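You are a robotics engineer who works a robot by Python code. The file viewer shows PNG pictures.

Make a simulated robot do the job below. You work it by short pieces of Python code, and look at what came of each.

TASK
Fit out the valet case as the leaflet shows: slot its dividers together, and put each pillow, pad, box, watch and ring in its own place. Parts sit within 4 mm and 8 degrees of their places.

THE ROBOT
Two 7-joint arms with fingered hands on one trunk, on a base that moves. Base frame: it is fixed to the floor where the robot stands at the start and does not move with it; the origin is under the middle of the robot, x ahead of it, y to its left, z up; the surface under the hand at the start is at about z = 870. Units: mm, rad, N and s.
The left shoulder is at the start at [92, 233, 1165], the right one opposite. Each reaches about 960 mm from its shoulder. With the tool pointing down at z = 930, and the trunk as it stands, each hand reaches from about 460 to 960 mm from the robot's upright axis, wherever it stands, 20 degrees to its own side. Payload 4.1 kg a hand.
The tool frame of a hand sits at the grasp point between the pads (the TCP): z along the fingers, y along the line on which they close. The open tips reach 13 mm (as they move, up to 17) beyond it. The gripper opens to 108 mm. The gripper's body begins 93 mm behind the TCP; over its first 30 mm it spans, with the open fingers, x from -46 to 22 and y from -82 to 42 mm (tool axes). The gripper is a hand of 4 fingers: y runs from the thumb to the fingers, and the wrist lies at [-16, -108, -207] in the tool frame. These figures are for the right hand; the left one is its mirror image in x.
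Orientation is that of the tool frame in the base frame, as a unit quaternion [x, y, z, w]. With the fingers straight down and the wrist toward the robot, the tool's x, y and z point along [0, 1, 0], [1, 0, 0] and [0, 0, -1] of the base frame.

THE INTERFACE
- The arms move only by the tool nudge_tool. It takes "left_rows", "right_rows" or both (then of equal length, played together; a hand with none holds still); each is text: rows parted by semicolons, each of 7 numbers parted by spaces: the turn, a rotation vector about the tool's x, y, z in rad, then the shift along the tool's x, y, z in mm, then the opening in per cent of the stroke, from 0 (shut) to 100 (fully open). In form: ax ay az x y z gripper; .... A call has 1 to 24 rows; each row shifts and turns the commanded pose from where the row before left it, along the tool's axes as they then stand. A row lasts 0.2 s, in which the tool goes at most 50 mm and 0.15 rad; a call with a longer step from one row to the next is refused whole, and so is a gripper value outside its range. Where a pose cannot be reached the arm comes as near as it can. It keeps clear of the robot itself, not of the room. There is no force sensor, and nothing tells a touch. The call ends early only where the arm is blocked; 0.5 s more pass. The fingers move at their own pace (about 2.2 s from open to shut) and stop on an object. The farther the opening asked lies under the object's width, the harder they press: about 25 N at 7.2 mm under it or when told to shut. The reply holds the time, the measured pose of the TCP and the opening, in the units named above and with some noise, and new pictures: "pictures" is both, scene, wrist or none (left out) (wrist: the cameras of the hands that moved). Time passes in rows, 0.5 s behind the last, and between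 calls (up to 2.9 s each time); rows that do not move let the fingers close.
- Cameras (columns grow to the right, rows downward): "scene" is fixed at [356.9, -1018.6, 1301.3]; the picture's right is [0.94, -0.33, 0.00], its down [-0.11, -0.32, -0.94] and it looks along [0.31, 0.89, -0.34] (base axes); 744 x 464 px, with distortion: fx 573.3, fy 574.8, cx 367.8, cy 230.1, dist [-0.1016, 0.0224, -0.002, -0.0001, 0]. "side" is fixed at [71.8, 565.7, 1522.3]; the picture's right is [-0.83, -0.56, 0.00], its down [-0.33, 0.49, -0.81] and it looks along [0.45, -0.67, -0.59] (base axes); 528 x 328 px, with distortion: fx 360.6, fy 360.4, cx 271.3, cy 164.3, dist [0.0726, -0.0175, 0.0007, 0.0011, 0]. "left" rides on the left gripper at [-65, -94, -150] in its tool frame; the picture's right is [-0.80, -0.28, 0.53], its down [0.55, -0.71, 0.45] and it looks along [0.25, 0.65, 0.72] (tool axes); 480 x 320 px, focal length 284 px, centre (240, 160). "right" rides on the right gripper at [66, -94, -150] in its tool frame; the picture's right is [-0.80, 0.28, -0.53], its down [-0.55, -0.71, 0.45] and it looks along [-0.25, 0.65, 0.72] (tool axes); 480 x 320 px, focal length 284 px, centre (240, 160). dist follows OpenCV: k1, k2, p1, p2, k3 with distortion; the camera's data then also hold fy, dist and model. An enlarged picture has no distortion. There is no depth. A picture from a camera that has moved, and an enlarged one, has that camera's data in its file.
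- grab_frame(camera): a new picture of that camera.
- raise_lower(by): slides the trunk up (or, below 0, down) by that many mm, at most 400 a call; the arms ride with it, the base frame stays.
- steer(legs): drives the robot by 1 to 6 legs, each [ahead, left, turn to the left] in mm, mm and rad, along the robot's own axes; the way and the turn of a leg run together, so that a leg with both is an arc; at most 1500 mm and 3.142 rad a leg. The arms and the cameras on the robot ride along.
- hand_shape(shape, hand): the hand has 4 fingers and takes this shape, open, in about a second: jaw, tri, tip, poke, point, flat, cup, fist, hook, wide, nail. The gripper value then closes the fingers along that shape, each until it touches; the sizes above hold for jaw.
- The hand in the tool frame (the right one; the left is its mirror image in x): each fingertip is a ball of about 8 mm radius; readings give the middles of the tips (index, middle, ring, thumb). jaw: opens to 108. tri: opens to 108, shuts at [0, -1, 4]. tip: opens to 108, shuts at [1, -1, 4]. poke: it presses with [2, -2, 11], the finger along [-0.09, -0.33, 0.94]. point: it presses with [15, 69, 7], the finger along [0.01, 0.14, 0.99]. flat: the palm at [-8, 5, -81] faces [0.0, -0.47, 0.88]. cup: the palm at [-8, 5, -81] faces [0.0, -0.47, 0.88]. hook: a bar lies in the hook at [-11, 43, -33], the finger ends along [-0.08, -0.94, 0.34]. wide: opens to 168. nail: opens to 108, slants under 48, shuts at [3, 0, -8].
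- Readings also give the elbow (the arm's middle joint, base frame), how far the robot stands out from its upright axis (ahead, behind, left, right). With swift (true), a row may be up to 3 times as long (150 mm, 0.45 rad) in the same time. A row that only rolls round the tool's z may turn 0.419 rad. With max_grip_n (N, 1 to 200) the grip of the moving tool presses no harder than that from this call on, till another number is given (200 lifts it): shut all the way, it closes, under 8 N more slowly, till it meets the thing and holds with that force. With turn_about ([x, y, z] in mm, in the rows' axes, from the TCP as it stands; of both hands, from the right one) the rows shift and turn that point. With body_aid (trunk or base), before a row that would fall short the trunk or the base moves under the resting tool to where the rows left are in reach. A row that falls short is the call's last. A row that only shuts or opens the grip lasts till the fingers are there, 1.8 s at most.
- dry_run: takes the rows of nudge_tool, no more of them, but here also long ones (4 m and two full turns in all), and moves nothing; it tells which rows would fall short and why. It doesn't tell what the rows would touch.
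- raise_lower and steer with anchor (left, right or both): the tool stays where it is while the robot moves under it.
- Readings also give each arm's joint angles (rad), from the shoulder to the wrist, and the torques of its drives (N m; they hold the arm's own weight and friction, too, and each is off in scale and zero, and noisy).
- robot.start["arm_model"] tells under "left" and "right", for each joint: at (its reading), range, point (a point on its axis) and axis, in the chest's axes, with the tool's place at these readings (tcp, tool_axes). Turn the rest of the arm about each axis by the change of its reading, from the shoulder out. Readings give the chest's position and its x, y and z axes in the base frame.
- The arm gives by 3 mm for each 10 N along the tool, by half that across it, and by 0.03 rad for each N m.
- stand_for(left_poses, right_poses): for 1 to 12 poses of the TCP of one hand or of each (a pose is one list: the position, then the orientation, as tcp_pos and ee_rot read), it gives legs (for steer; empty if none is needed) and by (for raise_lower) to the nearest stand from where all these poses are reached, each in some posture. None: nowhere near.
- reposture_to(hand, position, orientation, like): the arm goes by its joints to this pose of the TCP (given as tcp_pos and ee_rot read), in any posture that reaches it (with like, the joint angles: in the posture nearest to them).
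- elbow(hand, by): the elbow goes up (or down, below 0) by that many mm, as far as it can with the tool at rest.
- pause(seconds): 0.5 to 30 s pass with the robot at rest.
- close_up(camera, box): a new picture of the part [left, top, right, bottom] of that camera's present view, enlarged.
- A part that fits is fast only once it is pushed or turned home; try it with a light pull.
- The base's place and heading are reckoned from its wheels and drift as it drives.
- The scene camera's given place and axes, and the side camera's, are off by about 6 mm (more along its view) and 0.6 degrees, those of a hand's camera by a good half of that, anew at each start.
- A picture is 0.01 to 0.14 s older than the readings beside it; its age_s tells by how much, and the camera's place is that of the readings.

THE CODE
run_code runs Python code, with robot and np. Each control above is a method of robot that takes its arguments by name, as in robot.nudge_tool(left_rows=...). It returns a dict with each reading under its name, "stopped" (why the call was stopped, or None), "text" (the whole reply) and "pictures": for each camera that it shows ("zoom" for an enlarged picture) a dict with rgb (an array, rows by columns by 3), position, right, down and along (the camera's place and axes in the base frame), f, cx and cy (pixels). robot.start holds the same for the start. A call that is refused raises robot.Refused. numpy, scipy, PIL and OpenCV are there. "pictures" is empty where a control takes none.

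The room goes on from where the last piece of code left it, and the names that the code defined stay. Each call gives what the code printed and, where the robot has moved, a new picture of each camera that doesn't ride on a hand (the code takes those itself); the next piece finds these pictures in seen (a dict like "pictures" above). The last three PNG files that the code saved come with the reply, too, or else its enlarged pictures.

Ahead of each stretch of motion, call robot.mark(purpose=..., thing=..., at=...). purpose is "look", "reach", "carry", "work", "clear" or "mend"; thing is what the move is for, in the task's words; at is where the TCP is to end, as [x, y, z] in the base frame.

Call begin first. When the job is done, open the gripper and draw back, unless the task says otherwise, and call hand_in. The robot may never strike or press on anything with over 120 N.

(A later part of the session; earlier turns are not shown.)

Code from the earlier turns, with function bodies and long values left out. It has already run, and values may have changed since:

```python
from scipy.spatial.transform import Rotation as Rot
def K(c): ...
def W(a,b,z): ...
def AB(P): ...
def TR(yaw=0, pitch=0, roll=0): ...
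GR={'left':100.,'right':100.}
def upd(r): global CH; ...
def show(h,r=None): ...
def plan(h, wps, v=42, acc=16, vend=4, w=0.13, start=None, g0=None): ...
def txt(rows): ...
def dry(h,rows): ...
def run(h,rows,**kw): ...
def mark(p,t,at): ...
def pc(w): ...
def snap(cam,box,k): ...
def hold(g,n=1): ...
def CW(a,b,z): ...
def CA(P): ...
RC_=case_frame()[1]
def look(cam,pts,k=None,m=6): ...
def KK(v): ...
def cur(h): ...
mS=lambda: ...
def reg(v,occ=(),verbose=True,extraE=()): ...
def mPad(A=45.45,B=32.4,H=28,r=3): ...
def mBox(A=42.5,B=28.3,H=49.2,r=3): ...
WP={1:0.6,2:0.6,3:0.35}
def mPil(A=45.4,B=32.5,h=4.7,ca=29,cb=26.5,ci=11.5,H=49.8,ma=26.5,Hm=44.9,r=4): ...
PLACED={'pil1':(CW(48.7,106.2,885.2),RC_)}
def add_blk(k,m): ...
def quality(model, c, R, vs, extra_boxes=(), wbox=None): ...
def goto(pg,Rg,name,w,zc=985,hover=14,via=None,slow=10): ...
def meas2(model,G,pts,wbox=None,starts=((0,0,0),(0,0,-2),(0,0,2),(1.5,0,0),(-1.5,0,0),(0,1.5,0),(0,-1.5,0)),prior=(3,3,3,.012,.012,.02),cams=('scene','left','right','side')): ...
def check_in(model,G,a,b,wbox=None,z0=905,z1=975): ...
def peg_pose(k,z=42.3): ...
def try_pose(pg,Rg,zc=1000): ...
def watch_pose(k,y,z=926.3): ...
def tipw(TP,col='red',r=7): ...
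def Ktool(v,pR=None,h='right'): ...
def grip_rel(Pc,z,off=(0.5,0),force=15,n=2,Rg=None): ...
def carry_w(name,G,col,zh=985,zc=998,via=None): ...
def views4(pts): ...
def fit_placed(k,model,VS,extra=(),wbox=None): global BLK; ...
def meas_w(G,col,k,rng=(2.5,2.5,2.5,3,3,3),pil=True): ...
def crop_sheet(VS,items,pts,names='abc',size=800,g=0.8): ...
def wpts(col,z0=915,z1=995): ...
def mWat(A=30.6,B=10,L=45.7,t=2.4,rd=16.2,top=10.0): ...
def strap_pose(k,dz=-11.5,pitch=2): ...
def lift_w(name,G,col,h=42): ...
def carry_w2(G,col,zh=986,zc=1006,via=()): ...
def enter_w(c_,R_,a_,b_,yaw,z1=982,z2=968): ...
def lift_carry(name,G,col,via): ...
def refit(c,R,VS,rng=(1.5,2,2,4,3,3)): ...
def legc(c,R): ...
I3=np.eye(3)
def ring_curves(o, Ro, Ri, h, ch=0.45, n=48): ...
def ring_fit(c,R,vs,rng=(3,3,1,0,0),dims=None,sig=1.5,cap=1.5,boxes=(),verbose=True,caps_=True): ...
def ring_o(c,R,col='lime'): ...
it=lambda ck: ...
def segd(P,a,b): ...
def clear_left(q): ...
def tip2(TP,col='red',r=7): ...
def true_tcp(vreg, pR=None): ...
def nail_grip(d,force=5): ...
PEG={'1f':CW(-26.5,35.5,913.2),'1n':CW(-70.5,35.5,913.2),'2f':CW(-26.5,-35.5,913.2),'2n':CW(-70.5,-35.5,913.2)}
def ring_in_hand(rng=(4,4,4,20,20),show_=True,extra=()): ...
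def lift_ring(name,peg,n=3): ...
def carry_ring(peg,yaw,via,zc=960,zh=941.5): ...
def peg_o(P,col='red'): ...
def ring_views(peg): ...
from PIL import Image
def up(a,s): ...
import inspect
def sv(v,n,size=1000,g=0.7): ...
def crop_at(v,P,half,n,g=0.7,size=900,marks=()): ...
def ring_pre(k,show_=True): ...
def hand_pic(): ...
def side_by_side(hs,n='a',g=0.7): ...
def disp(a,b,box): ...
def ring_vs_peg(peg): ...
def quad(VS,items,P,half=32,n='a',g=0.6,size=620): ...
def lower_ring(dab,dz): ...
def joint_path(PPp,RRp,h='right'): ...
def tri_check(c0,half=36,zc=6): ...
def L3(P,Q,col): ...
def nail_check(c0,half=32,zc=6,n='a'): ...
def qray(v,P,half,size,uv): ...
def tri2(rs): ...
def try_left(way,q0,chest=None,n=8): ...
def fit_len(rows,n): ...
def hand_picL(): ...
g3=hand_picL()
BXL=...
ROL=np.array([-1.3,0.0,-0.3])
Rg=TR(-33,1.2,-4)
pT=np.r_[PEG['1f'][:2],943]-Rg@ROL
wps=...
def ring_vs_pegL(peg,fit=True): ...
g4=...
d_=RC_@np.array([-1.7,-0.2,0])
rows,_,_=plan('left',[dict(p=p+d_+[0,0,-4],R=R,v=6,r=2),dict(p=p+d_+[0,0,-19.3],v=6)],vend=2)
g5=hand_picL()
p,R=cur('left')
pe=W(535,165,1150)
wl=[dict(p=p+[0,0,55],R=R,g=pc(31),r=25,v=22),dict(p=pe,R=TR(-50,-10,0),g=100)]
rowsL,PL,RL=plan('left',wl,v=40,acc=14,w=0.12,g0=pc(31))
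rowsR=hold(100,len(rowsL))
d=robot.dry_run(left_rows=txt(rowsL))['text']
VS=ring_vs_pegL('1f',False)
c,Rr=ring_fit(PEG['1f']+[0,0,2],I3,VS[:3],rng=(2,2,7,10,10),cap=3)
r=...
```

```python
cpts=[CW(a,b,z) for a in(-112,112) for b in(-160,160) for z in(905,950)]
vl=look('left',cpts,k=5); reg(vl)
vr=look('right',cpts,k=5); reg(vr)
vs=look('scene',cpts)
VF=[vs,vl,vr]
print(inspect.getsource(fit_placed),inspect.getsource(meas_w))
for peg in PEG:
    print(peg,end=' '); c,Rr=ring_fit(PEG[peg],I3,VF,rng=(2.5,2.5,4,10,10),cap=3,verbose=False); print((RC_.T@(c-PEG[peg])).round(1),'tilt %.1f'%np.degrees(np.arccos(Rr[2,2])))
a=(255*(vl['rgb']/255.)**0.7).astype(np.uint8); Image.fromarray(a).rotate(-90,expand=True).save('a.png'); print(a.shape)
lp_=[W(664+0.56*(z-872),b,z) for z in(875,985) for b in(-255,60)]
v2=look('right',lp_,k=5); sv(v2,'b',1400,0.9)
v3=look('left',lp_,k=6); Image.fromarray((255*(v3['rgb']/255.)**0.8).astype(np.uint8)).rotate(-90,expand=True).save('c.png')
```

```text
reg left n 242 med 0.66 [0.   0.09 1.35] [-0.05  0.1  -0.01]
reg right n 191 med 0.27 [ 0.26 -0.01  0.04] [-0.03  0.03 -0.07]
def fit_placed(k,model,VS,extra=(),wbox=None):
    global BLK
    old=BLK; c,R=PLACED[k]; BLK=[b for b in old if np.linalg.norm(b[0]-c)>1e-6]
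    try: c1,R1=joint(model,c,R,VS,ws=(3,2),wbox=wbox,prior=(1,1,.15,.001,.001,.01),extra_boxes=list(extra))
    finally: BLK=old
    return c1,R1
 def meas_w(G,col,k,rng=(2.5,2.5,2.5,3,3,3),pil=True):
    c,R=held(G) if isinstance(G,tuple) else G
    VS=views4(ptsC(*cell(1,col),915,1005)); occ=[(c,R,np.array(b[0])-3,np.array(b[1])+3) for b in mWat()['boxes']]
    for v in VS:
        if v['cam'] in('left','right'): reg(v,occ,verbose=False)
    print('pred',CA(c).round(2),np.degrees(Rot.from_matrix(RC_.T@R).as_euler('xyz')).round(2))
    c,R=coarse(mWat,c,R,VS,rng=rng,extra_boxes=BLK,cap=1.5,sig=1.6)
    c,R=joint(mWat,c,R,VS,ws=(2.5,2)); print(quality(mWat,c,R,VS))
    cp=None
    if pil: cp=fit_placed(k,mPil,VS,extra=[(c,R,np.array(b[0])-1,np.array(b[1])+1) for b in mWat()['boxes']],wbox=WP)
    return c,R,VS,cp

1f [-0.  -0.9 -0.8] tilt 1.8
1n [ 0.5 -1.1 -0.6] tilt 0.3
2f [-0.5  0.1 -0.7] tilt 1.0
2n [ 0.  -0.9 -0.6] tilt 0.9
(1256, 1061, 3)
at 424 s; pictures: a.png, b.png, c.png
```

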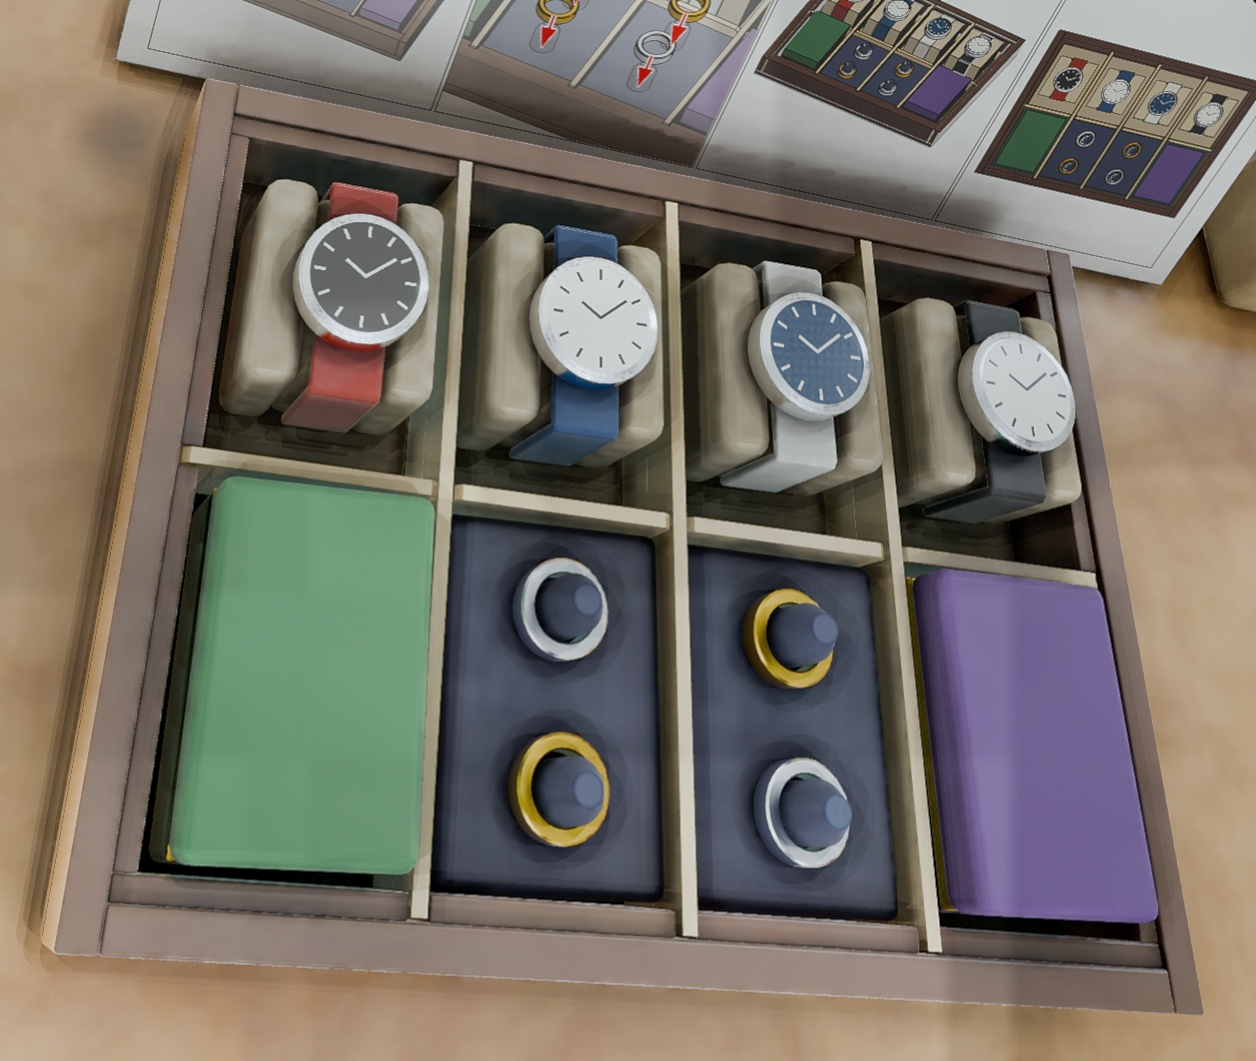

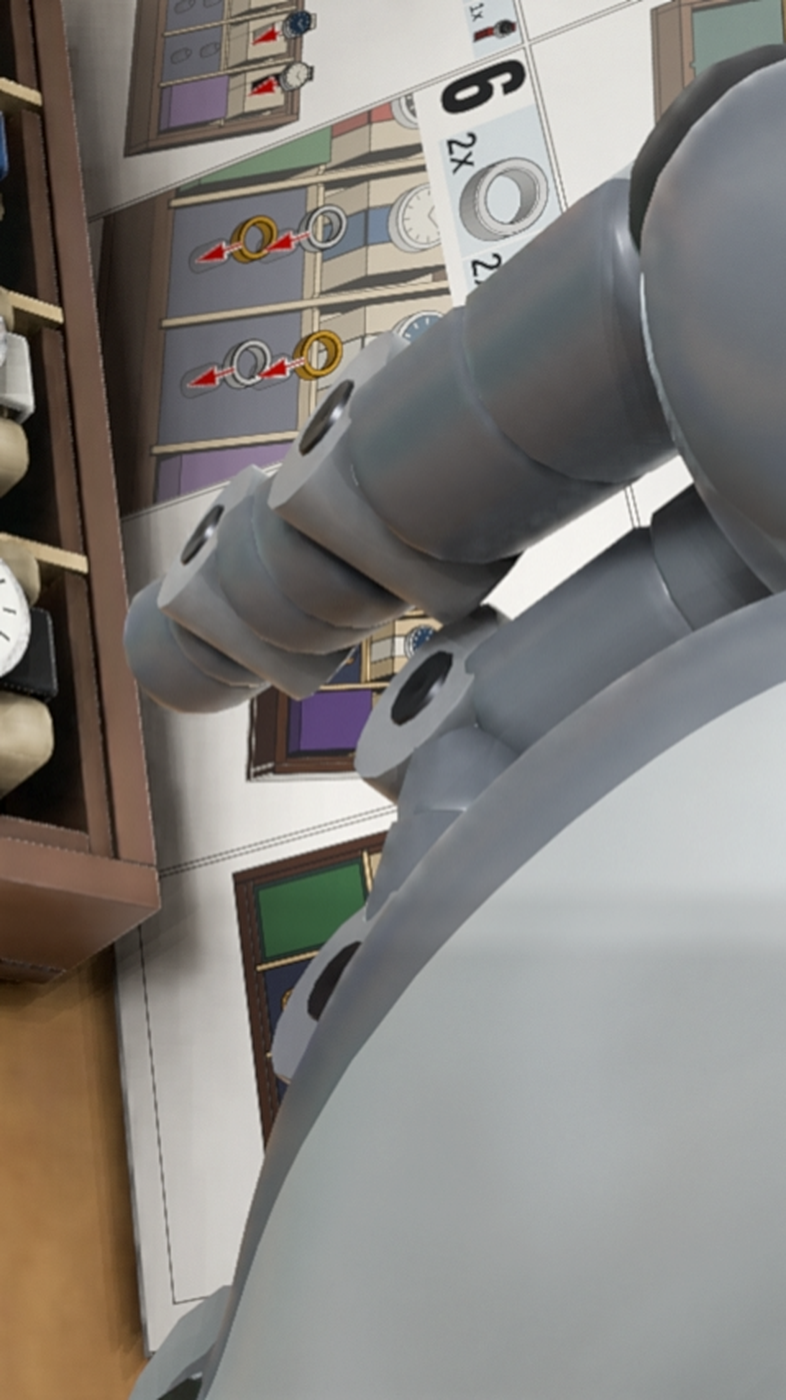

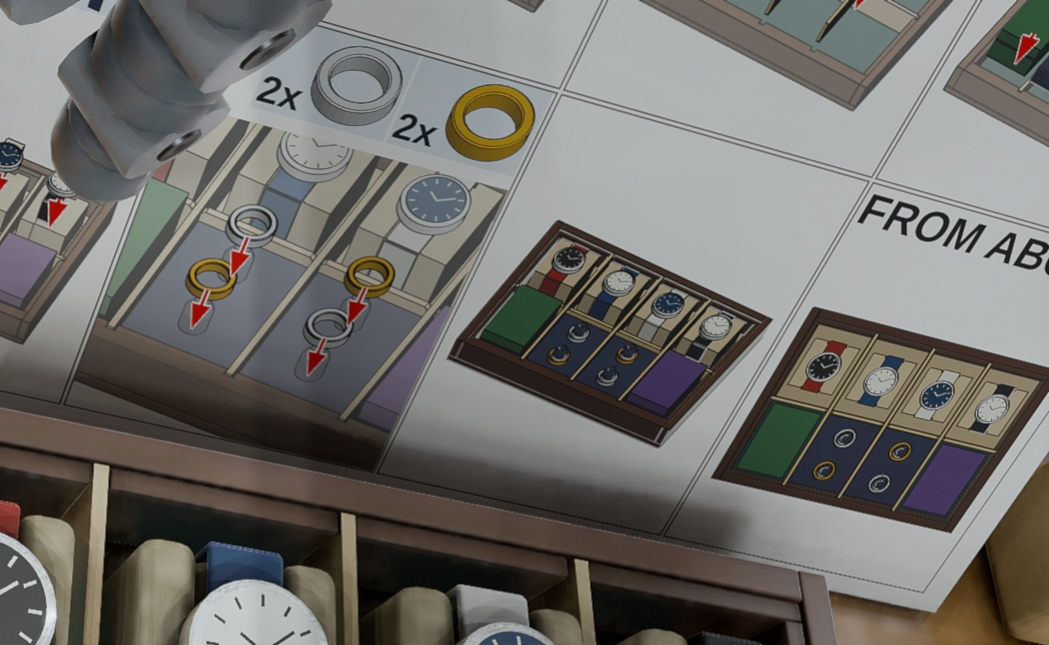

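```python
import io,contextlib
for k,m in[('purple',mBox),('green',mBox),('pad1',mPad),('pad2',mPad),('pil1',mPil),('pil2',mPil),('pil3',mPil),('pil4',mPil),('wR',mWat),('wB',mWat),('wW',mWat),('wK',mWat)]:
    try:
        with contextlib.redirect_stdout(io.StringIO()):
            c1,R1=fit_placed(k,m,VF,wbox=WP if k.startswith('pil') else None)
        c0_,R0_=PLACED[k]
        print(k,CA(c1).round(1),'moved',(RC_.T@(c1-c0_)).round(1),'rot',np.degrees(Rot.from_matrix(RC_.T@R1).as_euler('xyz')).round(1))
    except Exception as e: print(k,'ERR',e)
sv(vs,'a',1300,0.8); sv(vr,'b',1200,0.75)
```

```text
purple [ -48.8 -106.3  886.2] moved [-0.3  0.2  1. ] rot [ 0.  -0.   0.2]
green [-48.4 106.5 885.7] moved [ 0.1 -0.   0.5] rot [-0.   0.   1.2]
pad1 [-48.8  35.  885.2] moved [-0.3 -0.5 -0. ] rot [ 0.  -0.   0.6]
pad2 [-48.9 -35.1 884.8] moved [-0.4  0.4 -0.4] rot [-0.  -0.   0.1]
pil1 [ 48.3 107.  885.7] moved [-0.4  0.8  0.5] rot [0.  0.  0.1]
pil2 [ 48.2  36.3 885.3] moved [-0.3  0.8  0.1] rot [-0.  0.  0.]
pil3 [ 48.7 -35.4 885.2] moved [0.2 0.3 0. ] rot [0.  0.  0.8]
pil4 [  49.  -107.1  885.2] moved [ 0.5 -0.6  0. ] rot [-0.  0. -0.]
wR [ 47.6 105.7 946.4] moved [-0.1 -0.1 -0.1] rot [ 0.8  0.6 -0.3]
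wB [ 47.8  35.9 946. ] moved [ 0.3  0.1 -0.6] rot [1.  0.9 0.7]
wW [ 48.9 -34.7 946.1] moved [0.1 0.2 0.1] rot [0.5 1.1 0.8]
wK [  48.8 -107.5  946.2] moved [-0.2  0.5  0.2] rot [-0.5  1.3  0.3]
at 424 s; pictures: a.png, b.png
```

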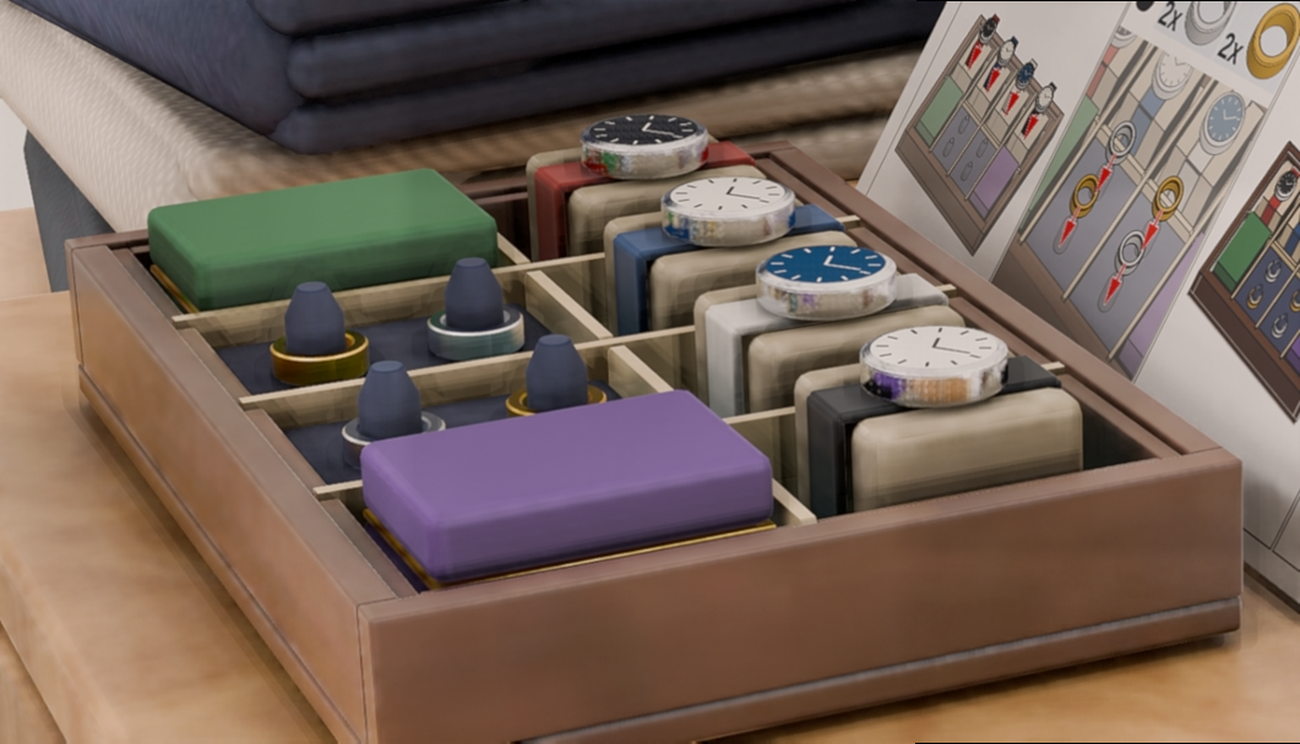

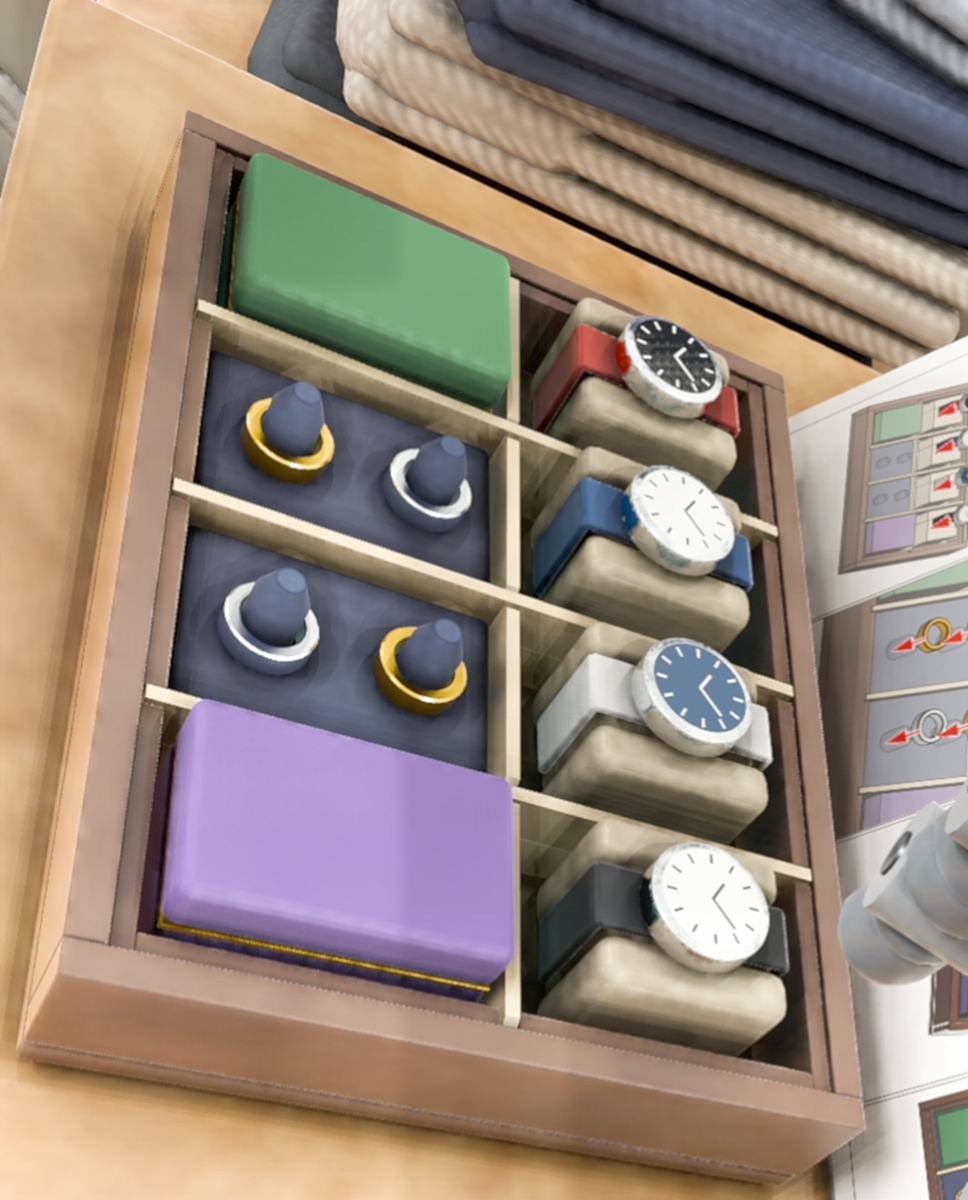

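Request:
hand_in()

```text
Handed in.
```

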